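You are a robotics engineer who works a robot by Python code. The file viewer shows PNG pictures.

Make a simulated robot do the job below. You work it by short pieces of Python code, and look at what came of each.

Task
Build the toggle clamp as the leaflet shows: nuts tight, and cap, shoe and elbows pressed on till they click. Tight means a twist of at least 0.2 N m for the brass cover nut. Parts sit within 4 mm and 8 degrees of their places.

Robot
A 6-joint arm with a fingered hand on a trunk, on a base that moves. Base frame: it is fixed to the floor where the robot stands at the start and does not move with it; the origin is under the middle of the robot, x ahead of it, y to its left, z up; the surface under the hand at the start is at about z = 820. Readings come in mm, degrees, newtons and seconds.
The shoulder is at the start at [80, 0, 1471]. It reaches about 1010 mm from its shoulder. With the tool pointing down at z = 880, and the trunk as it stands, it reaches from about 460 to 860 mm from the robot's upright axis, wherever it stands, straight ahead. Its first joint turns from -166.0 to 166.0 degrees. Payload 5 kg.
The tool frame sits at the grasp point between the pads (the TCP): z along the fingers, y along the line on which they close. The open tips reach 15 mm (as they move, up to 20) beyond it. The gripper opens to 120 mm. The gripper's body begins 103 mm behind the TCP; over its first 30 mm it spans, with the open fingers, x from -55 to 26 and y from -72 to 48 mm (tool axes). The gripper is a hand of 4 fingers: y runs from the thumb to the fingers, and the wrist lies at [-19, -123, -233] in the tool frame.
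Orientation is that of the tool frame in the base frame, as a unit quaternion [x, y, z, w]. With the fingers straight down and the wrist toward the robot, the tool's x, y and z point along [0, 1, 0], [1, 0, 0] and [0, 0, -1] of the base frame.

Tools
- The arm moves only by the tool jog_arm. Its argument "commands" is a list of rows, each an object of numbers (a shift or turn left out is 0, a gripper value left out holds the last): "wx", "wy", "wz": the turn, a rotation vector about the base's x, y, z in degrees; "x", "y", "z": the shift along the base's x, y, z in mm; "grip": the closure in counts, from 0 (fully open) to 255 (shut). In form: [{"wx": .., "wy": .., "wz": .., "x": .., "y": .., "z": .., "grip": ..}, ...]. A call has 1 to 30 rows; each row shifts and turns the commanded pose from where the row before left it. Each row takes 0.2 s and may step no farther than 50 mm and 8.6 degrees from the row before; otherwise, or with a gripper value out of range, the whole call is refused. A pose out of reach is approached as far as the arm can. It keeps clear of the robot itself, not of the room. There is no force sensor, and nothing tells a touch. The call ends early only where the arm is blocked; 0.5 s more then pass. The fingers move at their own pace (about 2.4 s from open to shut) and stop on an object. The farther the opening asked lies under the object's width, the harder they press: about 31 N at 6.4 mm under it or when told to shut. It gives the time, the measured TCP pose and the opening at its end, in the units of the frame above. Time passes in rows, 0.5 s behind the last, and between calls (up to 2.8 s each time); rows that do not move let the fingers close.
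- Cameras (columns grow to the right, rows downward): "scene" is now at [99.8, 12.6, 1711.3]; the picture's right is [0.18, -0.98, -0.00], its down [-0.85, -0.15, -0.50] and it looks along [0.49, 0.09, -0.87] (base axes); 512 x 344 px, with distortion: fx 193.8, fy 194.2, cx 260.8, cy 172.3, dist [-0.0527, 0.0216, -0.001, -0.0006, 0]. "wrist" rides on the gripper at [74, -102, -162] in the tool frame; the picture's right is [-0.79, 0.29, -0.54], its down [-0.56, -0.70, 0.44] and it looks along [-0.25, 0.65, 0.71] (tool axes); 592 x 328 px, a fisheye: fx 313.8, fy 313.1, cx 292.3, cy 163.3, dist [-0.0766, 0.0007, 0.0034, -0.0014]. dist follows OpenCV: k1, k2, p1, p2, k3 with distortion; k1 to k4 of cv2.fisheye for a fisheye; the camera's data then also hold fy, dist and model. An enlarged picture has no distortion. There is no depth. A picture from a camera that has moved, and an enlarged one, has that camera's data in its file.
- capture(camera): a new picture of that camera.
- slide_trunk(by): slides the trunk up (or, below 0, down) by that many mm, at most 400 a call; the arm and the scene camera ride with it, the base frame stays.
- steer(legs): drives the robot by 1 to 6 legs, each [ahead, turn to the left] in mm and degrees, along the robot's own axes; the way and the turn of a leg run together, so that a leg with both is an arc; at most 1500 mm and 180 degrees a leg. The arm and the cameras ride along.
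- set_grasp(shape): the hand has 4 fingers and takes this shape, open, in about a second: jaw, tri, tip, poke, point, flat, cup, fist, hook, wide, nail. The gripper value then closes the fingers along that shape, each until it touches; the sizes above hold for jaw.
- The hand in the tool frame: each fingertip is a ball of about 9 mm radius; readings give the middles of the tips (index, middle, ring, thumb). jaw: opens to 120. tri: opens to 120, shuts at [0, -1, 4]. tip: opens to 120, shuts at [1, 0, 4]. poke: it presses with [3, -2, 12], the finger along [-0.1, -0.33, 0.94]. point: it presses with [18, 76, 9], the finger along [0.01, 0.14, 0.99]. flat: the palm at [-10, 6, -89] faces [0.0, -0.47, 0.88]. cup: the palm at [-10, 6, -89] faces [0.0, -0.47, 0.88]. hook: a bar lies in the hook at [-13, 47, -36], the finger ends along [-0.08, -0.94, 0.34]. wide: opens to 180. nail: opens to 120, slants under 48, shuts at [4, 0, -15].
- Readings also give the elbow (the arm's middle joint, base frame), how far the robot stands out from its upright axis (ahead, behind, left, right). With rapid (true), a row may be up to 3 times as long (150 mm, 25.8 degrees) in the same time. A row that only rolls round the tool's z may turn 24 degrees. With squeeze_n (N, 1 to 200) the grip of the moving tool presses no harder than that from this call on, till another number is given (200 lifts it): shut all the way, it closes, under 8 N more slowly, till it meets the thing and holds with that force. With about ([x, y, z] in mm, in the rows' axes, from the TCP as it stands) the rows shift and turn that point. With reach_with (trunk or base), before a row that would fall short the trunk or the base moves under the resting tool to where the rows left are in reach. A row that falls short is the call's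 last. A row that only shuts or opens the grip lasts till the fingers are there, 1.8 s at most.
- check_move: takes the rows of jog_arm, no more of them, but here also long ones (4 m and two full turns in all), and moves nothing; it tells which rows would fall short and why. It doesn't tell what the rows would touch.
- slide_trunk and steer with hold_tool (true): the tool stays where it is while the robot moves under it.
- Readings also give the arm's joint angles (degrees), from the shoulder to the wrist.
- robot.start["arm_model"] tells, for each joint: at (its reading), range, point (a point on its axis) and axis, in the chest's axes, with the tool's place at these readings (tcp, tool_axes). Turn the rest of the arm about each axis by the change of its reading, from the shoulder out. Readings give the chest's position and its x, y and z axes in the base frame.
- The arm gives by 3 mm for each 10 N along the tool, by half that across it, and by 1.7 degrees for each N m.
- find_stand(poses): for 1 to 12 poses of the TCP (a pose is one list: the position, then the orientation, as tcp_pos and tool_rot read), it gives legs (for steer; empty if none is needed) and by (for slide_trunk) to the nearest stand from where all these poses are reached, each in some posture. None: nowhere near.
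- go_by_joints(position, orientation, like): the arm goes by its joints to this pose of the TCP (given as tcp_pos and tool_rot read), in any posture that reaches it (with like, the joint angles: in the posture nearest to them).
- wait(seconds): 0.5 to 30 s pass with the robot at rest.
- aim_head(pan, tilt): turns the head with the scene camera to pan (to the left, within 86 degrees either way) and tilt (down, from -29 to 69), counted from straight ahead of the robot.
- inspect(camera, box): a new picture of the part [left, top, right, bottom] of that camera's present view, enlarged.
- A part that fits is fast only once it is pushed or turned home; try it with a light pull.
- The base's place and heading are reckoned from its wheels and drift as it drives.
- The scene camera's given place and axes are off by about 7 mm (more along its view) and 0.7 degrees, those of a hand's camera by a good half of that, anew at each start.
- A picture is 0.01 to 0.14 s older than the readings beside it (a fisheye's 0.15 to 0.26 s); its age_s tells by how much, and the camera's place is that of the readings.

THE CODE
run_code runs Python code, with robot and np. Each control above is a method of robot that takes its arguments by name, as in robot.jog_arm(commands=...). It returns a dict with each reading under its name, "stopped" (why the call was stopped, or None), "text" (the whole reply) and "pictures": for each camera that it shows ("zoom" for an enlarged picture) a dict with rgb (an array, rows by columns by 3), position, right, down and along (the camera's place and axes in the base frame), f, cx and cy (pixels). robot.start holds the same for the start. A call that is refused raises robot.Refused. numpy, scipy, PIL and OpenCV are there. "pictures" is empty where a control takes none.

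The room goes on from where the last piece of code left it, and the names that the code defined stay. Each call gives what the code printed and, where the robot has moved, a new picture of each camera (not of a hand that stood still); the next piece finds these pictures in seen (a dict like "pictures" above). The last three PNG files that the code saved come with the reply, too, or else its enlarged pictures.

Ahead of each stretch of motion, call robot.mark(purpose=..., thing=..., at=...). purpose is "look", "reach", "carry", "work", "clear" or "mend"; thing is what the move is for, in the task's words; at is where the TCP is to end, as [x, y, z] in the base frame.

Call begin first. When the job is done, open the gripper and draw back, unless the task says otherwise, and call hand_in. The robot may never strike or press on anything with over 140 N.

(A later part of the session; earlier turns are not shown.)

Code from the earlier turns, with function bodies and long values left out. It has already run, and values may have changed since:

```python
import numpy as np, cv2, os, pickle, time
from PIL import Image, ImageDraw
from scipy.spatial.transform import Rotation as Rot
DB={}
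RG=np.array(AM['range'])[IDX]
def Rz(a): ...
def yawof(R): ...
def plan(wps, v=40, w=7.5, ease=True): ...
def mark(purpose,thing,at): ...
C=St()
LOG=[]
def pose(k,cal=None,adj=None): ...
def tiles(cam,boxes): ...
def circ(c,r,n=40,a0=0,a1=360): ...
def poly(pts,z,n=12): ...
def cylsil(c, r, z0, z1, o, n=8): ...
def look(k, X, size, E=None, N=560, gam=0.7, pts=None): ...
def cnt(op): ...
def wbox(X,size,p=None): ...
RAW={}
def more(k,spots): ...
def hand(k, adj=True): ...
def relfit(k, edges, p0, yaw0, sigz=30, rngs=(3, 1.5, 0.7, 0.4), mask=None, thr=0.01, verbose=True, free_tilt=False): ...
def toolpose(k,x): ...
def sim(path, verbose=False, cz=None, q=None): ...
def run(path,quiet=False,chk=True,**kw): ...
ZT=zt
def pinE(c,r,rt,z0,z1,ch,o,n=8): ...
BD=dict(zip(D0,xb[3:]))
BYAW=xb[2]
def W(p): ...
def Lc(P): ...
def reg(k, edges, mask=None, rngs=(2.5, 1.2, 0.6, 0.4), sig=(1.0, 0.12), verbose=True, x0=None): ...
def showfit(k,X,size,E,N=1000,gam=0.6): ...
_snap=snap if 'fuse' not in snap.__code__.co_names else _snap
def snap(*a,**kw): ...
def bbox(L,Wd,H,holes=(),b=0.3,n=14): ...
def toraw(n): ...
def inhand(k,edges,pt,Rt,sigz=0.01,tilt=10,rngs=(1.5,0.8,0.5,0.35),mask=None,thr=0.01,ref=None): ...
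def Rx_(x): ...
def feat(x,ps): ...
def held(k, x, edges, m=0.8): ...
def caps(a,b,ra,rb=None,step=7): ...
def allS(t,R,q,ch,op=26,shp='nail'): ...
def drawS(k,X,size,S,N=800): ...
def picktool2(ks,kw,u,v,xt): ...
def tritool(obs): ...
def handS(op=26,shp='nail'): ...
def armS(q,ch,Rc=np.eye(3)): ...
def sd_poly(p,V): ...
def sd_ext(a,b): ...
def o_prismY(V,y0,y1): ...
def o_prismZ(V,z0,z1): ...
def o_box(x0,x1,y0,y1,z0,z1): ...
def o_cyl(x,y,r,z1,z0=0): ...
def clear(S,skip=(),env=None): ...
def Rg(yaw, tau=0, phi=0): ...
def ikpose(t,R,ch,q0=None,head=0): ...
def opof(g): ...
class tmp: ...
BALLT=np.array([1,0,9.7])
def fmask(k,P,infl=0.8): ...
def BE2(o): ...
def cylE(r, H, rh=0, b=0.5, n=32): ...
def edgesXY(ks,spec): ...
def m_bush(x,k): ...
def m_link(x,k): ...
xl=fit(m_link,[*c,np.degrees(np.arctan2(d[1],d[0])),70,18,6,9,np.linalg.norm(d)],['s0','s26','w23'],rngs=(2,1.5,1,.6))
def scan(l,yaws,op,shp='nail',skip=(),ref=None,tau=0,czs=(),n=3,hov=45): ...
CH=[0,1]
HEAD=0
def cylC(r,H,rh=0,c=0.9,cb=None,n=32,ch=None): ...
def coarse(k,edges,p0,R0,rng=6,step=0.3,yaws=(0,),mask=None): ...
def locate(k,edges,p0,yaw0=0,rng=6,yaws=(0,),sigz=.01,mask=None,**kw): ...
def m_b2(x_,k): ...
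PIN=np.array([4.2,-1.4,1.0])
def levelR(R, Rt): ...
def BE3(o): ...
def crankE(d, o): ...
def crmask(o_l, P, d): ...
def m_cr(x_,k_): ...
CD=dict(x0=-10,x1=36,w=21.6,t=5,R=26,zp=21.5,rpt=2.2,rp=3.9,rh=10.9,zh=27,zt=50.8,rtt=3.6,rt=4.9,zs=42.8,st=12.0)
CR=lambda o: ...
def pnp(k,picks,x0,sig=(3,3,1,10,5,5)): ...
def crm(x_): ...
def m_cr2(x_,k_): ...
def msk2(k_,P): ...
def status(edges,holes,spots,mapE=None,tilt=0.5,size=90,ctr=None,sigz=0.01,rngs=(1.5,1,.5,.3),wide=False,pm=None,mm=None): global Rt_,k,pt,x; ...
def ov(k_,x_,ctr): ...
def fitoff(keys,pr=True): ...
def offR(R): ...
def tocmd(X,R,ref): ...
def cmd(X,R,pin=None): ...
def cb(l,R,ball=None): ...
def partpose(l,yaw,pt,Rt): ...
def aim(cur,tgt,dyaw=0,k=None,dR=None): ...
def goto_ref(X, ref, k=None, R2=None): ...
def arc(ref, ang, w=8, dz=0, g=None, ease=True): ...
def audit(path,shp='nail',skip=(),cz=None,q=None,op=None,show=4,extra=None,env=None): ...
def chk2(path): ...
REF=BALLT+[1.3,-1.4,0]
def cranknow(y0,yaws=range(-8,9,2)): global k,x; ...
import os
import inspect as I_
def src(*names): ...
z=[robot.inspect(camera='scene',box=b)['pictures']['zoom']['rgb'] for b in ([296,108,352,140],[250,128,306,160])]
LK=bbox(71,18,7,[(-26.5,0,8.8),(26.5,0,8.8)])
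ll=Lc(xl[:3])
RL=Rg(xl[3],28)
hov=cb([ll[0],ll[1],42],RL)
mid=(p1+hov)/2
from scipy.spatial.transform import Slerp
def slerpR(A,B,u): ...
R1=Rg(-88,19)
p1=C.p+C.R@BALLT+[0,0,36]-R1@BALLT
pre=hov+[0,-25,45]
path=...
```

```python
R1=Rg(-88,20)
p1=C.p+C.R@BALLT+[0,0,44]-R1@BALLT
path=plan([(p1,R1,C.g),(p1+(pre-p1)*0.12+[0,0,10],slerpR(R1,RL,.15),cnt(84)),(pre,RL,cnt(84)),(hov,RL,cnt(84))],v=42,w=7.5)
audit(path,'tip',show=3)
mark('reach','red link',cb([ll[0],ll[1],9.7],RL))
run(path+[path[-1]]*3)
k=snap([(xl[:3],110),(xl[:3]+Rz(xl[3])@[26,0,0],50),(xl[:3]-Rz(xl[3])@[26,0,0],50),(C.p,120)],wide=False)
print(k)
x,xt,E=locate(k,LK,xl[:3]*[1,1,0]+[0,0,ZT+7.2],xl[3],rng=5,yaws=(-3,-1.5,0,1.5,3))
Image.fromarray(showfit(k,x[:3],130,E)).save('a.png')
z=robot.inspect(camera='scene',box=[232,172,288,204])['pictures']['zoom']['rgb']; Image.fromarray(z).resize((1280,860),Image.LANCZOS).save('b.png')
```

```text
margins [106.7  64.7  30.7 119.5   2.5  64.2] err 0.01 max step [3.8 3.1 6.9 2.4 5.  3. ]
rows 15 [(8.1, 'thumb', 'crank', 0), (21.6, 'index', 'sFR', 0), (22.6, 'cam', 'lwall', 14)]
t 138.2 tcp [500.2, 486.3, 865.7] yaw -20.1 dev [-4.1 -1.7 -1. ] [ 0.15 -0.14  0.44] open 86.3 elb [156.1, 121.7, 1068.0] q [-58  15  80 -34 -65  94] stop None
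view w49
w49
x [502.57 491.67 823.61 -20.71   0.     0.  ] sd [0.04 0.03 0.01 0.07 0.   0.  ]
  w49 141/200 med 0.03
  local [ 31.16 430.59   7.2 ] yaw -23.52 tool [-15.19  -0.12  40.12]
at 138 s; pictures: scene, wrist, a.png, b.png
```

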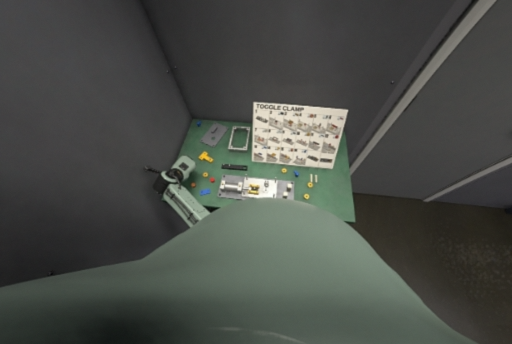

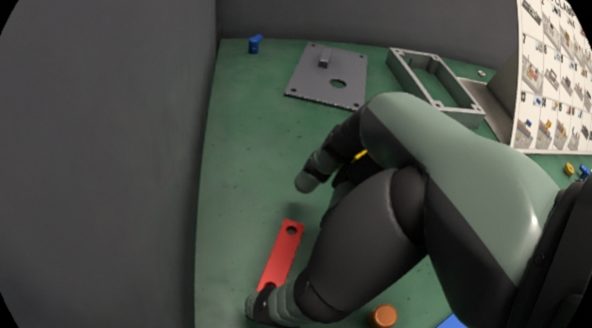

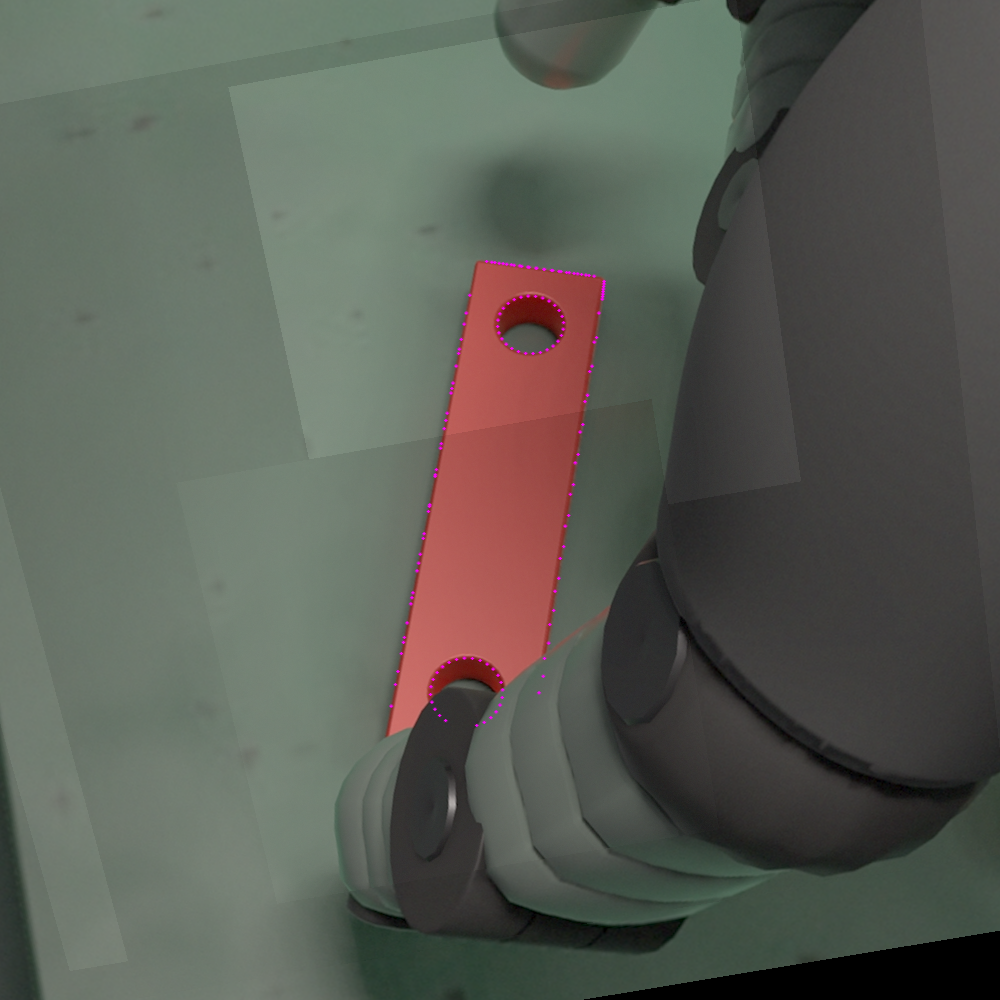

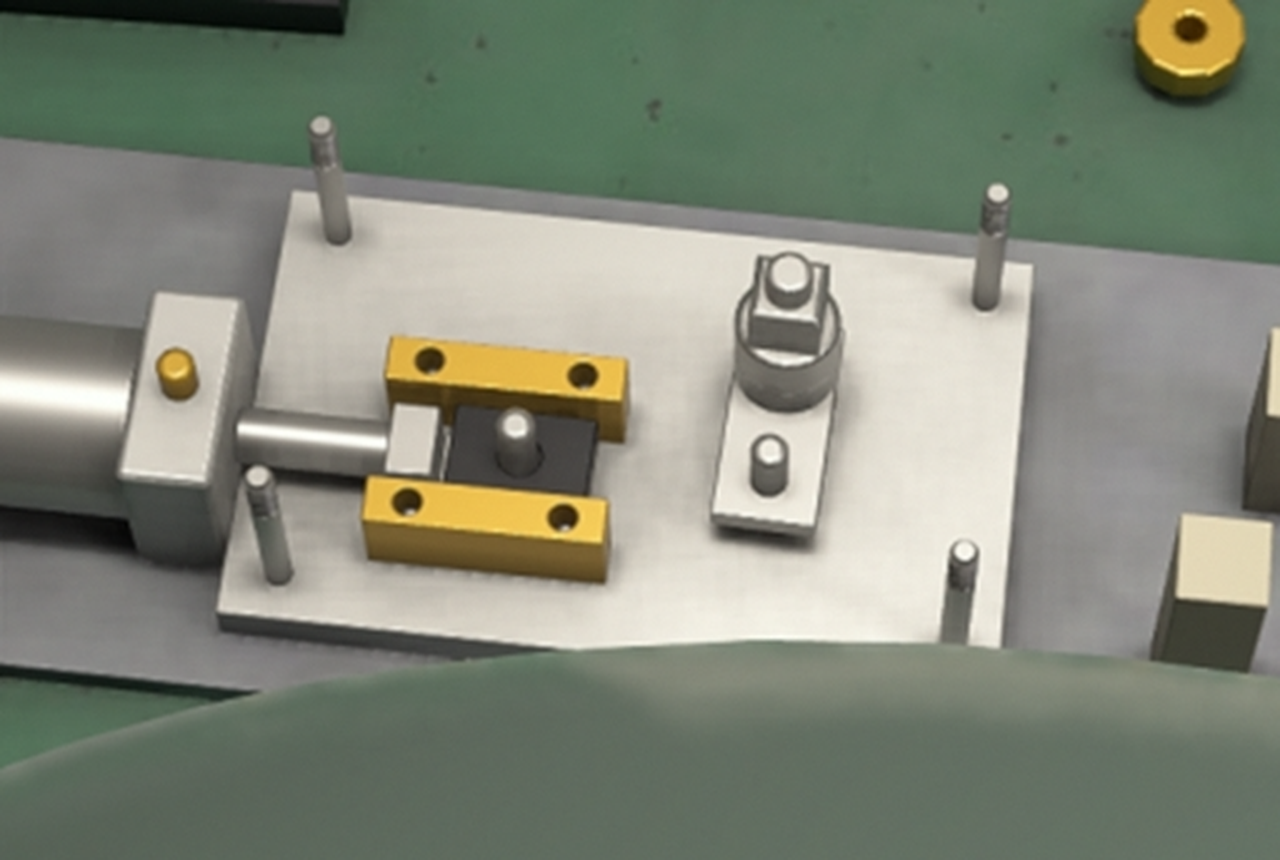

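```python
xlk=x.copy()
more('w49',[(W([367.8,-9.1,4]),60),(W([275,180,15]),130),(W([210,180,15]),120),(W([340,180,15]),120),([780,410,ZT+5],130),([720,430,ZT+5],110),([845,390,ZT+5],110),([831,520,ZT+12],60),([445,425,ZT+8],50)])
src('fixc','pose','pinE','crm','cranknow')
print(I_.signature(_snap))
import re
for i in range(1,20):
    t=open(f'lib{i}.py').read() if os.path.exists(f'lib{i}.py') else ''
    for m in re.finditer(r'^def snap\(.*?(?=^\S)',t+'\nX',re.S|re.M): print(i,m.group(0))
print(BD,CD)
```

```text
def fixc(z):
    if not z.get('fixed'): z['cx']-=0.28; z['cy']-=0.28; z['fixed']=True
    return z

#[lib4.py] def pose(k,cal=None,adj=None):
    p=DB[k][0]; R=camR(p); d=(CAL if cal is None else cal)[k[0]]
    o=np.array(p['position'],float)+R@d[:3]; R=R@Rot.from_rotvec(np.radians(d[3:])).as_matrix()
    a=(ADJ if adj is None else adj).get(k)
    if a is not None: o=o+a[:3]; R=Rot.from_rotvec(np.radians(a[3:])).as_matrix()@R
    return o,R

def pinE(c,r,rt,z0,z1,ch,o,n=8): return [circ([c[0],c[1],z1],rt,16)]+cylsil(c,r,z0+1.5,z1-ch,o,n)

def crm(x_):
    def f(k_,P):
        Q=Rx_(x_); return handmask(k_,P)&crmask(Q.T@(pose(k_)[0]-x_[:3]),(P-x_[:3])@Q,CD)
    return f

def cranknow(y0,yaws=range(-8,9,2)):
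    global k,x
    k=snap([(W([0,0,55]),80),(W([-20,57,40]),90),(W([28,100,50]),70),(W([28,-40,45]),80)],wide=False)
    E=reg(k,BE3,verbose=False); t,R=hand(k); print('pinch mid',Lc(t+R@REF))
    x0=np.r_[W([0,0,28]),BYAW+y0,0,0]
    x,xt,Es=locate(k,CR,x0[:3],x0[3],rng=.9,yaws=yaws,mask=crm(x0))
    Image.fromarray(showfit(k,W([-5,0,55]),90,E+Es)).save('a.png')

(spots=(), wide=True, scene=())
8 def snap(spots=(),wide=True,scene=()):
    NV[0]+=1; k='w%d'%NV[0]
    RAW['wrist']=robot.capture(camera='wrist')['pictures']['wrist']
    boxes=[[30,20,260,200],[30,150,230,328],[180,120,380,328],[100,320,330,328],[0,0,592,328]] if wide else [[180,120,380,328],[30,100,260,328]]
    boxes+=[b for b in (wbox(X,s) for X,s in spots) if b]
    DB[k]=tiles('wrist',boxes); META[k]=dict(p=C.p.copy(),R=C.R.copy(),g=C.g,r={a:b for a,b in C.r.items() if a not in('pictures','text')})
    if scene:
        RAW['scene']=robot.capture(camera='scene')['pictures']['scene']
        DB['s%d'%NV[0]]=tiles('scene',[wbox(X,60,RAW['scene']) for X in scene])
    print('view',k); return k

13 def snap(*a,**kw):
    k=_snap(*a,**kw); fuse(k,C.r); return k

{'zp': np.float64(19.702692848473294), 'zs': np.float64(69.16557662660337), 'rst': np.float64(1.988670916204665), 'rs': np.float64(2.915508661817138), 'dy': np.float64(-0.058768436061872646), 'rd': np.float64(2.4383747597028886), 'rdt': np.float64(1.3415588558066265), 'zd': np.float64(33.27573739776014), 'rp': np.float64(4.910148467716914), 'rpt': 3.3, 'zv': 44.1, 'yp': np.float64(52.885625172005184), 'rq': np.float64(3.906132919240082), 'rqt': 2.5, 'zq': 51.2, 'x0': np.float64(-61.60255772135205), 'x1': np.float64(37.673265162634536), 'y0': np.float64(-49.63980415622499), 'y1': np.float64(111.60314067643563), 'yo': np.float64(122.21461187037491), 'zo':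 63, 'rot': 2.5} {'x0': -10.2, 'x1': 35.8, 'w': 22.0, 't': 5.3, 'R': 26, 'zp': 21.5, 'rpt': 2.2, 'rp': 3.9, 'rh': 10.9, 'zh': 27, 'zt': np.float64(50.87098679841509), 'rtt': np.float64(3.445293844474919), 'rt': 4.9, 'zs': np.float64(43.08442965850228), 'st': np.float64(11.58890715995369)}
at 138 s; pictures: 639_zoom.png, 640_zoom.png, 641_zoom.png
```

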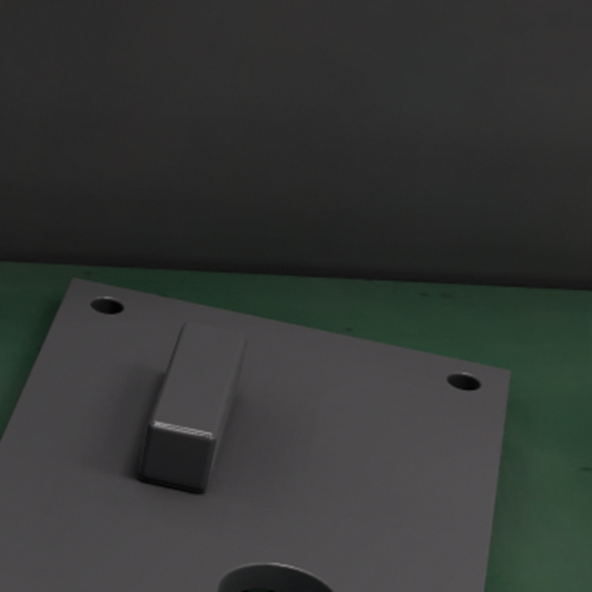

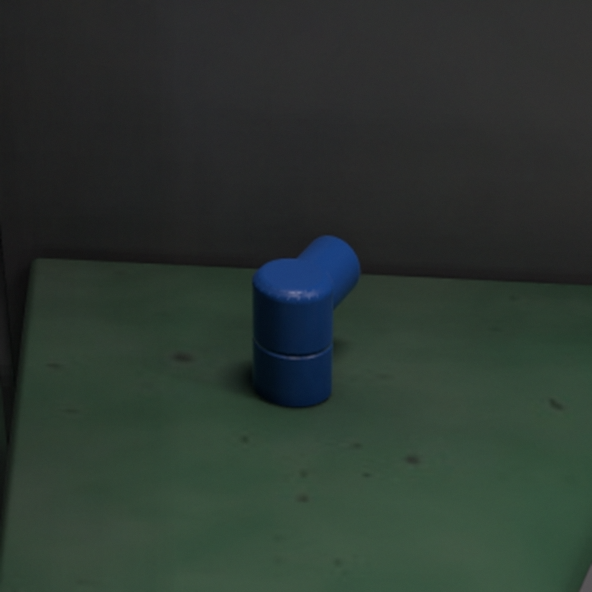

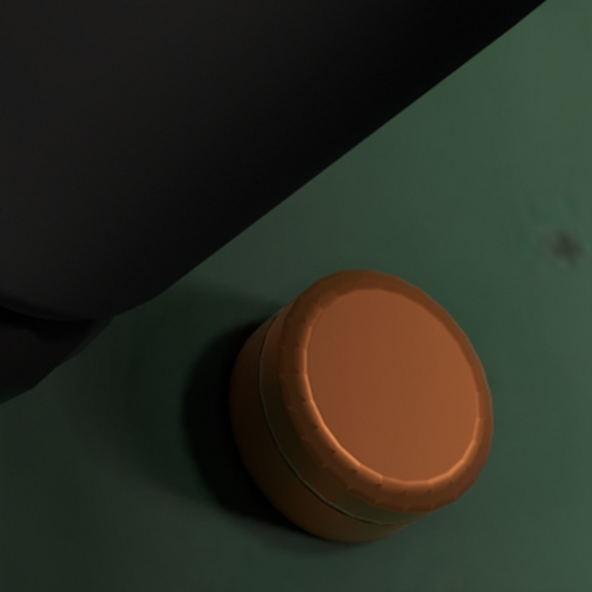

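```python
def ssnap(name,Xs):
    RAW['scene']=robot.capture(camera='scene')['pictures']['scene']
    DB[name]=tiles('scene',[wbox(X,60,RAW['scene']) for X in Xs]); return name
ks=ssnap('s49',[W([-10,30,40]),W([-10,-90,40]),W([-10,180,40]),W([275,180,15]),W([270,350,5]),W([100,170,5]),W([0,330,5])])
STUDS=((28,100),(-52,100),(28,-40),(-52,-40))
def BE4(o):
    d=BD; zp=d['zp']; E=[]
    for c in STUDS: E+=[circ([c[0],c[1],d['zs']],d['rst'],16)]+cylsil(c,d['rs'],zp+2,d['zs']-17,o,8)
    E+=pinE((-26,d['yp']),d['rq'],d['rqt'],42,d['zq'],3,o)
    E+=poly([(d['x0'],d['y0']),(d['x1'],d['y0']),(d['x1'],d['y1']),(d['x0'],d['y1'])],zp,24)
    return E+[circ([-26,d['yo'],d['zo']],d['rot'],16)]
E=reg(ks,BE4,sig=(3,0.3),rngs=(4,2.5,1.2,.6))
x0=np.r_[W([0,0,28]),BYAW-181,0,0]
x,xt,Es=relfit(ks if False else ks,CR,x0[:3],x0[3],sigz=.01,rngs=(1.2,.8,.5),mask=lambda k_,P:crmask(Rx_(x0).T@(pose(k_)[0]-x0[:3]),(P-x0[:3])@Rx_(x0),CD))
print(Lc(x[:3]),x[3]-BYAW,feat(x,[[26,0,21.5]]))
Image.fromarray(look(ks,W([-15,30,40]),190,E+Es,N=1100)).save('a.png')
```

```text
x [-0.92  0.48  0.02 -0.05 -0.06  0.02] sd [1.48 1.7  0.94 0.1  0.1  0.06]
  s49 250/272 med 0.12
x [ 492.12   60.01  844.41 -178.55    0.     -0.  ] sd [0.14 0.07 0.01 0.23 0.   0.  ]
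  s49 221/254 med 0.27
[-0.45 -0.04 28.  ] -181.36610655719306 [[-26.44   0.58  49.5 ]]
at 138 s; pictures: a.png
```

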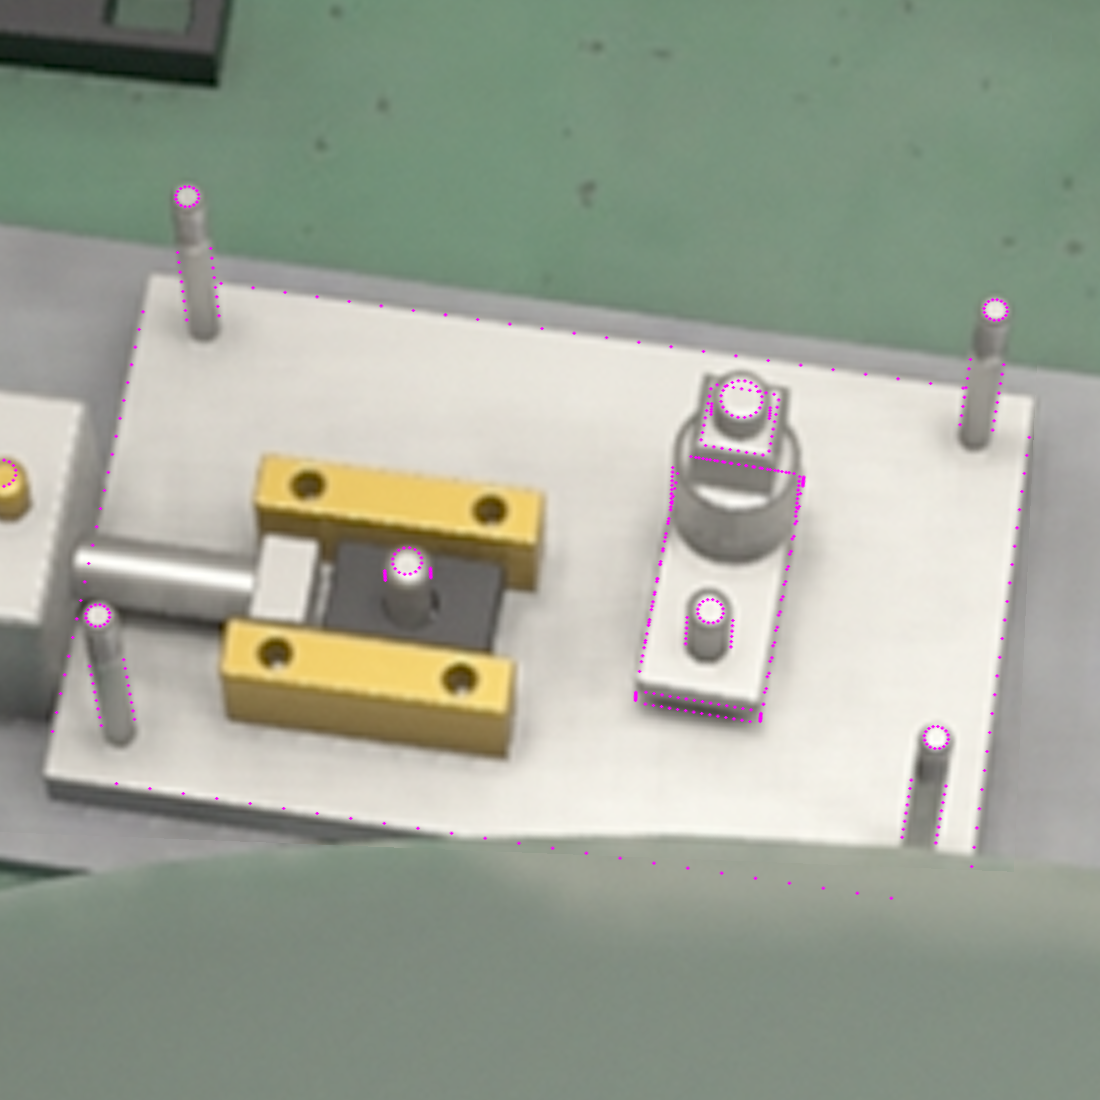

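```python
print(C.r['fingertips'],C.r['opening'])
for L in LOG:
    r=L['r']
    if r.get('shape')=='tip': print(L['g'],r['opening'],r['fingertips'][0],r['fingertips'][3])
t,R=hand('w49'); print(R.T@(xlk[:3]-t), Lc(t+R@BALLT), Lc(t+R@REF))
Image.fromarray(look('w49',t+R@[0,0,10],170,N=1000,pts=[t+R@(np.array(C.r['fingertips'][i])+[0,0,5.6]) for i in (0,3)])).save('a.png')
```

```text
[[-0.4, 50.8, 5.3], [-12.3, -5.9, -54.6], [-32.7, -8.1, -66.4], [0.4, -52.7, 3.8]] 86.3
0 107.9 [0.1, 68.1, 4.5] [1.2, -68.1, 3.5]
115.0 66.3 [0.4, 41.8, 4.7] [0.1, -42.9, 3.9]
115.0 66.3 [0.4, 41.8, 4.7] [0.1, -42.9, 3.9]
115.0 66.3 [0.4, 41.8, 4.7] [0.1, -42.9, 3.9]
119.0 63.3 [0.8, 40.9, 5.5] [0.1, -42.3, 4.5]
119.0 63.3 [0.8, 40.9, 5.5] [0.1, -42.3, 4.5]
255 43.7 [-0.5, 30.0, 5.5] [0.1, -33.7, 3.1]
255 43.8 [-0.5, 30.0, 5.5] [0.1, -33.7, 3.1]
255 43.8 [-0.5, 30.0, 5.5] [0.1, -33.7, 3.1]
255 43.9 [-0.5, 30.0, 5.5] [0.1, -33.7, 3.1]
255 43.9 [-0.5, 30.0, 5.5] [0.1, -33.7, 3.1]
255 43.3 [-0.5, 30.0, 5.5] [-0.3, -32.6, 3.0]
255 43.2 [-0.5, 30.0, 5.5] [-0.3, -32.6, 3.0]
141.0 52.3 [-0.3, 36.5, 4.4] [-0.7, -37.4, 2.9]
141.0 52.3 [-0.3, 36.5, 4.4] [-0.7, -37.4, 2.9]
0 108.3 [0.2, 68.2, 2.8] [0.8, -68.7, 2.5]
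195.0 28.1 [1.5, 23.4, 5.3] [-0.2, -23.7, 4.0]
195.0 28.1 [1.5, 23.4, 5.3] [-0.2, -23.7, 4.0]
255 9.1 [2.9, 14.6, 5.1] [0.3, -15.1, 3.2]
255 9.7 [2.9, 14.6, 5.1] [0.3, -15.1, 3.2]
255 9.9 [2.9, 14.6, 5.1] [1.2, -15.4, 2.8]
255 9.9 [2.9, 14.6, 5.1] [1.2, -15.4, 2.8]
255 9.9 [2.1, 13.7, 4.5] [1.2, -15.4, 2.8]
255 9.9 [2.1, 13.7, 4.5] [1.2, -15.4, 2.8]
180.0 33.9 [0.2, 27.0, 5.2] [0.2, -28.7, 4.5]
180.0 33.9 [0.2, 27.0, 5.2] [0.2, -28.7, 4.5]
255 8.9 [1.8, 12.6, 4.9] [-0.2, -17.4, 3.6]
255 9.0 [1.8, 12.6, 4.9] [-0.2, -17.4, 3.6]
255 9.6 [1.8, 12.6, 4.9] [0.1, -16.3, 3.2]
193.0 29.8 [0.9, 23.7, 4.2] [0.6, -25.1, 3.9]
76.0 86.3 [-0.4, 50.8, 5.3] [0.4, -52.7, 3.8]
[-15.19  -0.12  40.12] [ 31.17 430.46  41.66] [ 30.32 432.06  42.27]
at 138 s; pictures: a.png
```

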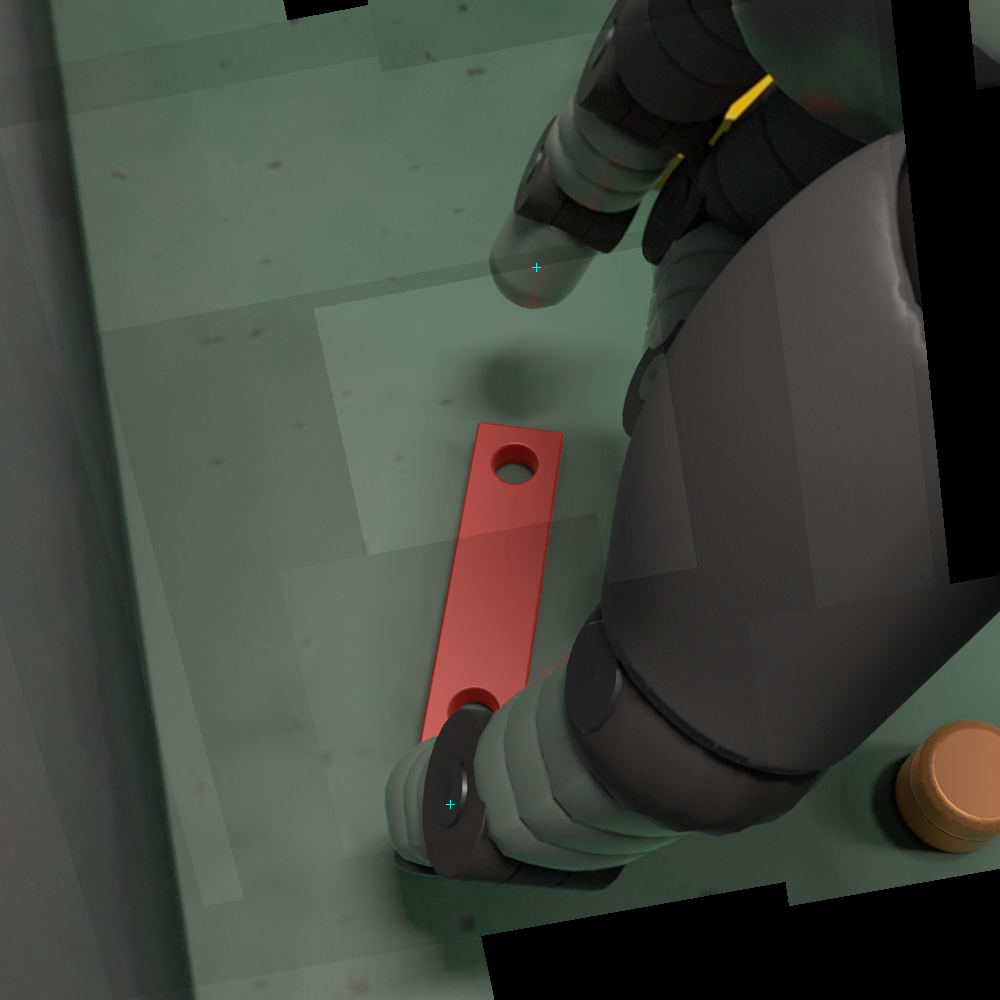

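```python
RL2=Rg(xlk[3]-0.3,28)
p,R=goto_ref(np.r_[xlk[:2],ZT+9.6],np.array([0.8,-1.0,10.0]),'w49',RL2)
print(p-C.p)
pa=plan([(p+[0,0,8],R,cnt(82)),(p,R,cnt(82))],v=12); audit(pa,'tip')
run(pa+[pa[-1]]*2)
k=snap([(xlk[:3],110),(xlk[:3]+Rz(xlk[3])@[32,0,0],50),(xlk[:3]-Rz(xlk[3])@[32,0,0],50)],wide=False)
x,xt,E=locate(k,LK,xlk[:3],xlk[3],rng=2,yaws=(-1,0,1))
t,R=hand(k); print(C.r['fingertips'],Lc(t+R@BALLT))
Image.fromarray(showfit(k,x[:3],130,E)).save('a.png')
```

```text
[  0.92  -0.18 -31.7 ]
margins [106.7  81.8  68.2 127.9  50.8  74.3] err 0.00 max step [0.  0.2 2.1 0.7 1.4 1.4]
rows 4 [(0.0, 'thumb', 'table', 3), (22.0, 'cam', 'lwall', 2), (27.2, 'ring', 'shoe', 3), (28.5, 'ring', 'nutL', 3)]
t 139.5 tcp [502.6, 486.0, 835.8] yaw -20.6 dev [-2.7 -1.8  0.8] [ 0.24 -0.28  0.38] open 84.3 elb [156.0, 125.1, 1069.3] q [-58  16  74 -36 -61  98] stop None
view w50
x [503.23 491.73 823.61 -20.65   0.     0.  ] sd [0.03 0.02 0.01 0.06 0.   0.  ]
  w50 178/200 med 0.05
  local [ 31.82 430.61   7.2 ] yaw -23.47 tool [-1.32 -1.12 12.54]
[[0.2, 50.4, 5.1], [-11.9, -4.3, -54.8], [-33.1, -7.3, -65.4], [-0.1, -52.0, 4.9]] [ 33.12 430.82  10.8 ]
at 140 s; pictures: scene, wrist, a.png
```

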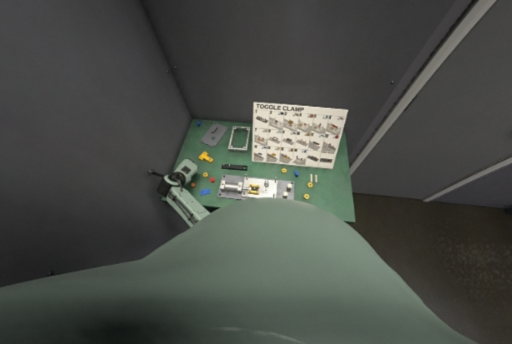

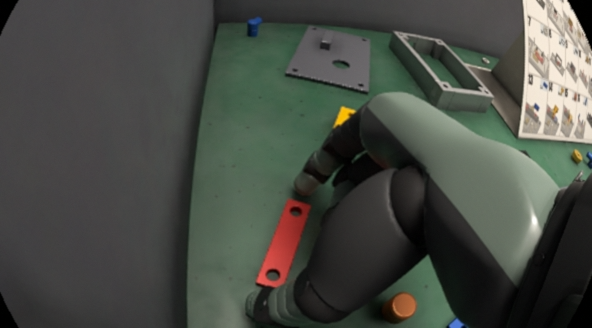

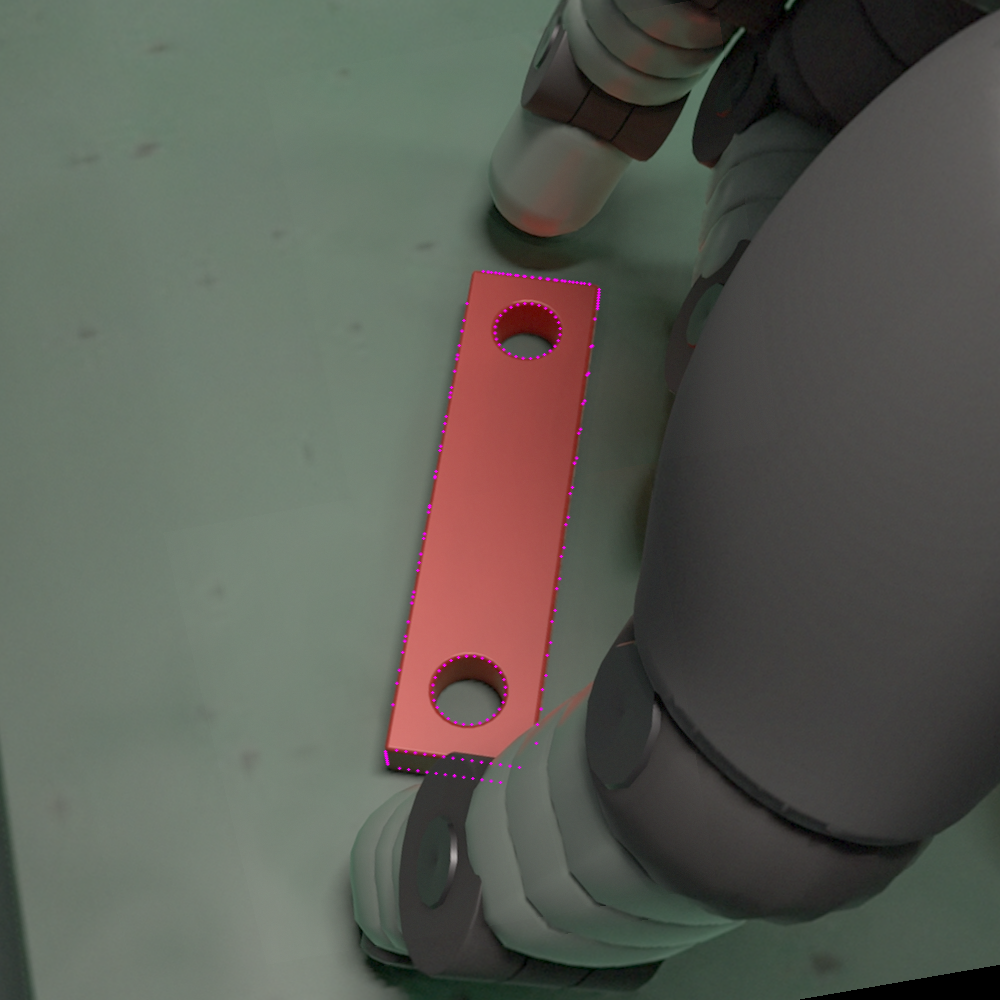

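```python
p=C.p+[0,0,-1.6]
run([(p,C.R,C.g),(p,C.R,255),(p,C.R,255),(p,C.R,255)],squeeze_n=6)
k=snap([(xlk[:3],110),(xlk[:3]+Rz(xlk[3])@[32,0,0],50),(xlk[:3]-Rz(xlk[3])@[32,0,0],50)],wide=False)
x,xt,E=locate(k,LK,x[:3],x[3],rng=3,yaws=(-3,-1.5,0,1.5,3))
t,R=hand(k); print(C.r['fingertips'],Lc(t+R@BALLT))
Image.fromarray(showfit(k,x[:3],130,E)).save('a.png')
```

```text
t 141.0 tcp [502.5, 486.3, 835.4] yaw -20.6 dev [-2.8 -1.5  2. ] [ 0.27 -0.12  0.42] open 67.3 elb [156.2, 125.1, 1069.5] q [-58  16  74 -36 -60  98] stop None
view w51
x [502.59 492.09 823.61 -20.67   0.    -0.  ] sd [0.05 0.03 0.01 0.07 0.   0.  ]
  w51 129/200 med 0.07
  local [ 31.21 431.01   7.2 ] yaw -23.48 tool [-1.39 -1.79 12.72]
[[-0.3, 41.1, 4.1], [-11.9, -4.3, -54.8], [-33.1, -7.3, -65.4], [1.5, -45.4, 3.8]] [ 33.12 430.92  10.99]
at 141 s; pictures: scene, wrist, a.png
```

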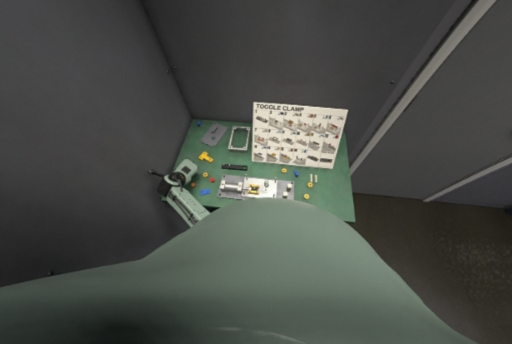

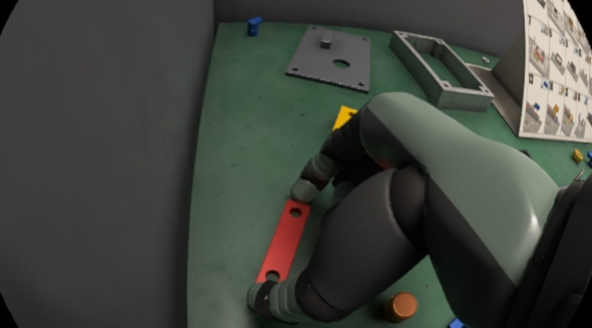

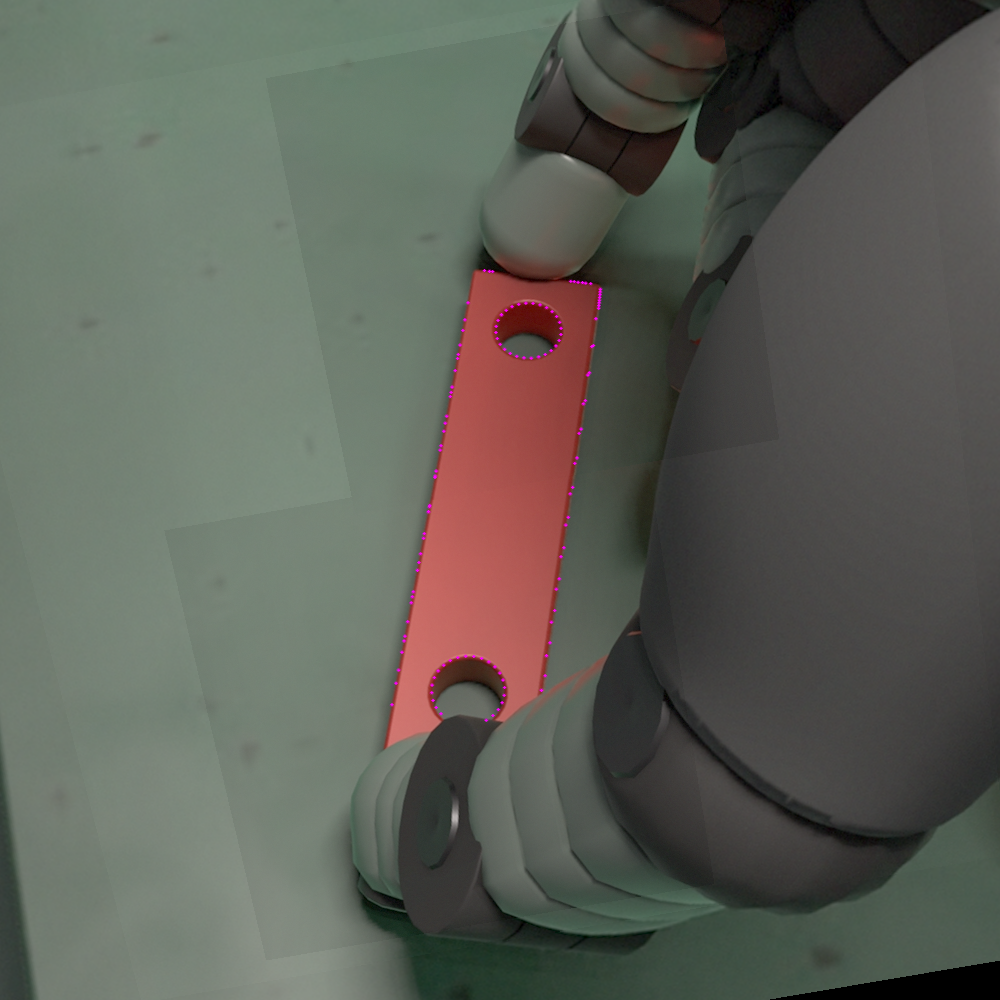

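```python
pt,Rt_=toolpose(k,x)
tp,tR=partpose([-26,26.7,62],-90,pt,Rt_)
mark('carry','red link',partpose([-26,26.7,42],-90,pt,Rt_)[0])
pa=[(C.p+[0,0,dz],C.R,255) for dz in (4,11,19,28,38,38,38)]
run(pa)
k=snap([(C.p+C.R@pt+offR(C.R),110),(C.p+offR(C.R)+C.R@(pt+[0,30,0]),50),(C.p+offR(C.R)+C.R@(pt-[0,30,0]),50)],wide=False)
x,pt,Rt_,E=inhand(k,LK,pt,Rt_,sigz=.5,tilt=10)
print(C.r['fingertips'])
Image.fromarray(showfit(k,x[:3],130,E)).save('a.png')
```

```text
t 142.9 tcp [502.1, 487.0, 871.7] yaw -20.6 dev [-3.2 -0.8  0.3] [ 0.18 -0.19  0.39] open 10.8 elb [157.6, 124.8, 1069.3] q [-58  15  81 -34 -66  94] stop None
view w52
x [501.77 492.41 859.47 -20.74  -6.21   1.06] sd [0.17 0.07 0.42 0.16 1.06 0.5 ]
  w52 66/200 med 0.08
  tool [-1.65 -1.67 12.75] local [ 30.41 431.36  43.06] yaw -23.56 tilt [-6.21  1.06]
[[2.2, 14.1, 6.1], [-11.9, -4.3, -54.8], [-33.1, -7.3, -65.4], [-0.2, -18.6, 3.7]]
at 143 s; pictures: scene, wrist, a.png
```

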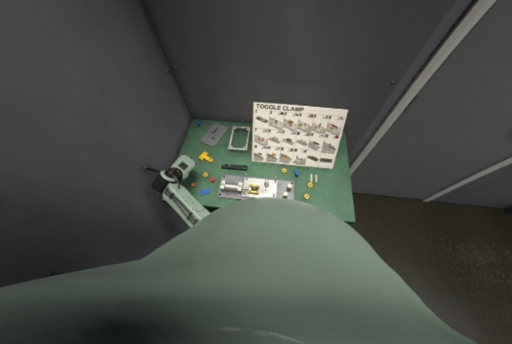

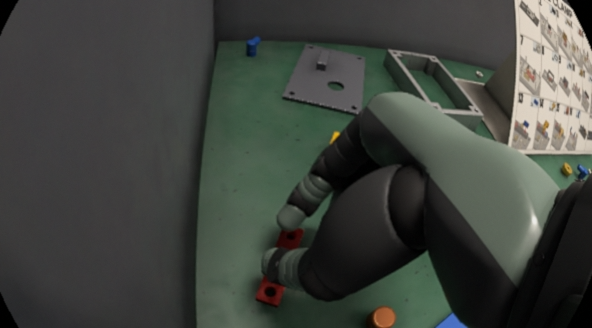

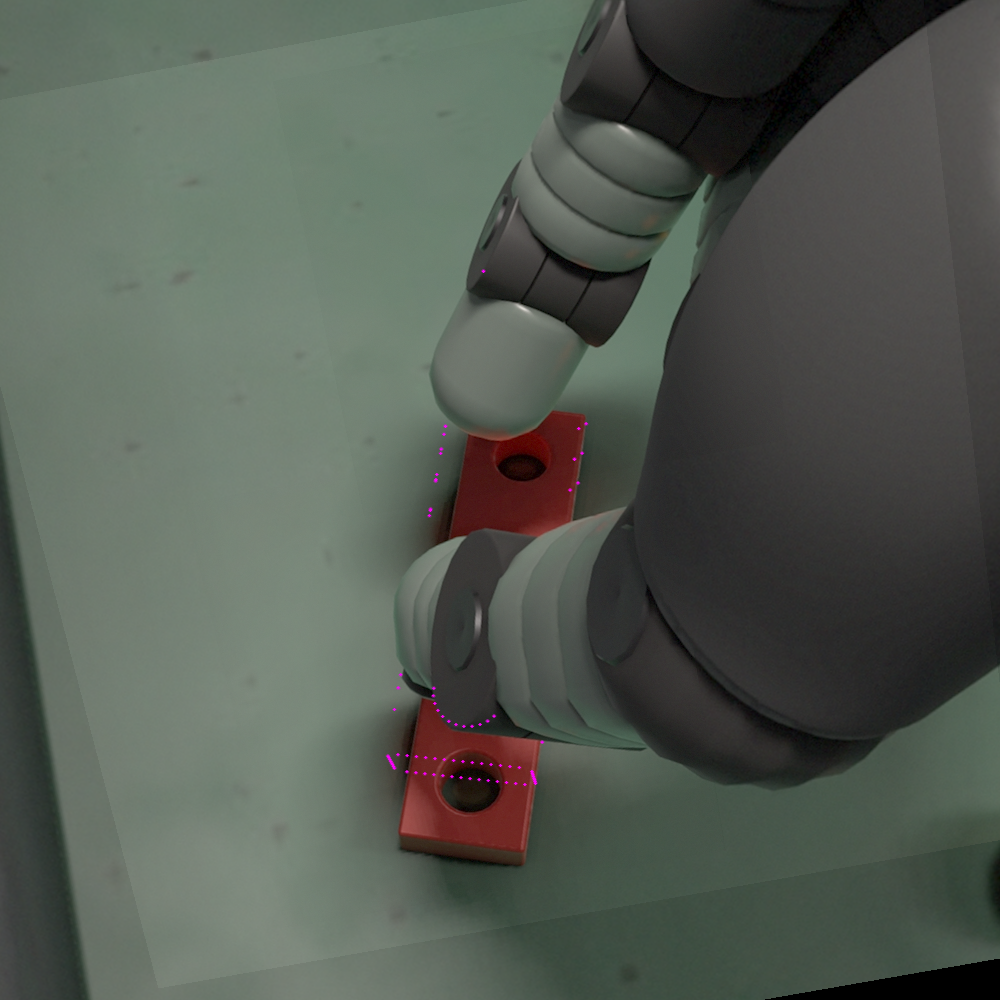

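```python
k='w52'
x,xt,E=locate(k,LK,np.r_[xlk[:2],ZT+7.2],xlk[3],rng=4,yaws=(-3,-1.5,0,1.5,3)); xlk=x.copy()
Image.fromarray(showfit(k,x[:3],130,E)).save('a.png')
ll=Lc(xlk[:3]); ly=xlk[3]-BYAW
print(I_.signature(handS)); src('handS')
def poseclr(l,yaw,tau,phi,op,skip,shp='nail',ref=None):
    ref=PIN if ref is None else ref
    R=Rg(yaw+BYAW,tau,phi); t=W(l)-R@ref; S=allS(t,R,None,None,op,shp); S['wrist']=caps(t+R@[-19,-123,-233],t+R@[-19,-80,-176],48,38,15)
    return t,R,clear(S,skip)
def czok(t,R,czs=range(1100,1561,40),hov=45):
    ok=[cz for cz in czs if all((lambda q,e:e<.1 and np.minimum(q-RG[:,0],RG[:,1]-q)[[1,3,4,5]].min()>1.5 and 10<q[2]<144 and q[1]>-15)(*ikpose(t+[0,0,dz],R,np.array([*CH,cz]),head=HEAD)) for dz in (0,hov))]
    return (min(ok),max(ok)) if ok else None
for tau in (-10,-20,-25,-30,-35,-40):
    for yy in (23,26.5,30):
        t,R,c=poseclr([-26,yy,39],0,tau,0,22,())
        print(tau,yy,c[:4],czok(t,R) if yy==26.5 else '')
    t,R,c=poseclr([ll[0],ll[1],1],ly+90,tau,0,28,('table',)); print('   pick',c[:3],czok(t,R))
```

```text
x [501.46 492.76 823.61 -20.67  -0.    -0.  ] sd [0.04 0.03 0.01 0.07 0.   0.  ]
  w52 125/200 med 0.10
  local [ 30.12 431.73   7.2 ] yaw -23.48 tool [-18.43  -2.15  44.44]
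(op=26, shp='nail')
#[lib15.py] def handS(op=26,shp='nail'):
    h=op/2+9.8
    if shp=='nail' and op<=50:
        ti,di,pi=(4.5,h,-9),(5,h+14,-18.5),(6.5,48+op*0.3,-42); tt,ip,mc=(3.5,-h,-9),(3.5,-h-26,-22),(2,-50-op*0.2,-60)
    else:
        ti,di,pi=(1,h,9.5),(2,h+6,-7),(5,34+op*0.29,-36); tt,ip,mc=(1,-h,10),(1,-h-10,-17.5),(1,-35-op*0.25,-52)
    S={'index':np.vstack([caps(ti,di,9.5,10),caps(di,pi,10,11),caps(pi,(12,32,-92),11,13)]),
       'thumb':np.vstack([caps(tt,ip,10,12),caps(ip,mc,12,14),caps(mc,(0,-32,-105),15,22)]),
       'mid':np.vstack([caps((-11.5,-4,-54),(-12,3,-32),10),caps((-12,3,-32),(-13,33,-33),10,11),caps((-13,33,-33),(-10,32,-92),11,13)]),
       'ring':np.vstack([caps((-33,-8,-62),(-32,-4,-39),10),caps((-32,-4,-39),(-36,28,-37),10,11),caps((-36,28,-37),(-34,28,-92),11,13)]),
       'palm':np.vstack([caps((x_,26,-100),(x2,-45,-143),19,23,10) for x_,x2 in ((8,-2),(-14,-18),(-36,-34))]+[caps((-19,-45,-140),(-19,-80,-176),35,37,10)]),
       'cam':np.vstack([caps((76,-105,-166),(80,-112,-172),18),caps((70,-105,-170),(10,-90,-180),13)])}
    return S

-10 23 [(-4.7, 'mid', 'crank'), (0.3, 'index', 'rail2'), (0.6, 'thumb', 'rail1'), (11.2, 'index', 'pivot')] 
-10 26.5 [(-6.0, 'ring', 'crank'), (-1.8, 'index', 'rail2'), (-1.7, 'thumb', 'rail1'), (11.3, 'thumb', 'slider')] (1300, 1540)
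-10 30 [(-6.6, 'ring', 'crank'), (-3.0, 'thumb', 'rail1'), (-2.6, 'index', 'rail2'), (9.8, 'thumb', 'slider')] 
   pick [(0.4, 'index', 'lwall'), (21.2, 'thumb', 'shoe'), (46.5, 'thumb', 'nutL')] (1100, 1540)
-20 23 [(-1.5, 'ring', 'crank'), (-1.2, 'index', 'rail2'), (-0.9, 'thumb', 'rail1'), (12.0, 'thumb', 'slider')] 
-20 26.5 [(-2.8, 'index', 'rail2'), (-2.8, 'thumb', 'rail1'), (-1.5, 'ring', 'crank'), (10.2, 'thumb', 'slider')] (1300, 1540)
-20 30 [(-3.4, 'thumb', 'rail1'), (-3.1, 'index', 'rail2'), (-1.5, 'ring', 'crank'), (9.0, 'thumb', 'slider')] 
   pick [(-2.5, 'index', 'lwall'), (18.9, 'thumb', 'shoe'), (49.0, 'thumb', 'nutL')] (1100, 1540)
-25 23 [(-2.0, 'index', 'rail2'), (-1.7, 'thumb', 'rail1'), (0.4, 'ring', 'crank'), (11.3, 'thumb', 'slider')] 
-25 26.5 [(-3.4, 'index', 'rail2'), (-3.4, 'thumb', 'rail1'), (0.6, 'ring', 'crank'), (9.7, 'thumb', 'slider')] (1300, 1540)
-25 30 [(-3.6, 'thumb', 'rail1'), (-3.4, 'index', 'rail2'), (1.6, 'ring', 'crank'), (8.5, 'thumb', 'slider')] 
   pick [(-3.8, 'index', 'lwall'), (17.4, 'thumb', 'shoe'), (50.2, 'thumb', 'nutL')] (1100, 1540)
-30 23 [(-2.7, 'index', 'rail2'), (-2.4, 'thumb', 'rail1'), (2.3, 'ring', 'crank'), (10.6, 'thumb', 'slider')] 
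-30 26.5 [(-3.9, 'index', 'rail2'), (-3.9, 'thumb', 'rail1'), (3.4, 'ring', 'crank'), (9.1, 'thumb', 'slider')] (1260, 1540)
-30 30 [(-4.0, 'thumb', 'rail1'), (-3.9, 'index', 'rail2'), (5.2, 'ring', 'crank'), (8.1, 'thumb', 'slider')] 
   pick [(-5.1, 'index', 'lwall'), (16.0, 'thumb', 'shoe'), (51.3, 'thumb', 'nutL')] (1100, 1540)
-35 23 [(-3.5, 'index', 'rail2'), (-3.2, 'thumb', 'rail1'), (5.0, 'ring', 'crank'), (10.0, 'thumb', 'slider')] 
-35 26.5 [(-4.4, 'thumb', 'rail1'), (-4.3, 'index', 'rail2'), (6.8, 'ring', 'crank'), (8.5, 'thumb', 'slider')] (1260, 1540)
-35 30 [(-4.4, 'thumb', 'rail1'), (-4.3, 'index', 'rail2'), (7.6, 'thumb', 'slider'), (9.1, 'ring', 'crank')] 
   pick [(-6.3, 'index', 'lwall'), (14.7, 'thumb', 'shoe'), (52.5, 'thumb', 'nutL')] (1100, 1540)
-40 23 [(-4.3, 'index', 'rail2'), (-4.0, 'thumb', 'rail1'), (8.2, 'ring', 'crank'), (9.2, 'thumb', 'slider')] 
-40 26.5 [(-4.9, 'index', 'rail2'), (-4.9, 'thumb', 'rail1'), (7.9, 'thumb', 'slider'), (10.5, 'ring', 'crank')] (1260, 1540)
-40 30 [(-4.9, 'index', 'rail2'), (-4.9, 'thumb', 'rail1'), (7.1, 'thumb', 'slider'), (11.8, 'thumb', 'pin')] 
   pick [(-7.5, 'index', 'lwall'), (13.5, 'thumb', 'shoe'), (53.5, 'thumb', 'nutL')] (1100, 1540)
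at 143 s; pictures: a.png
```

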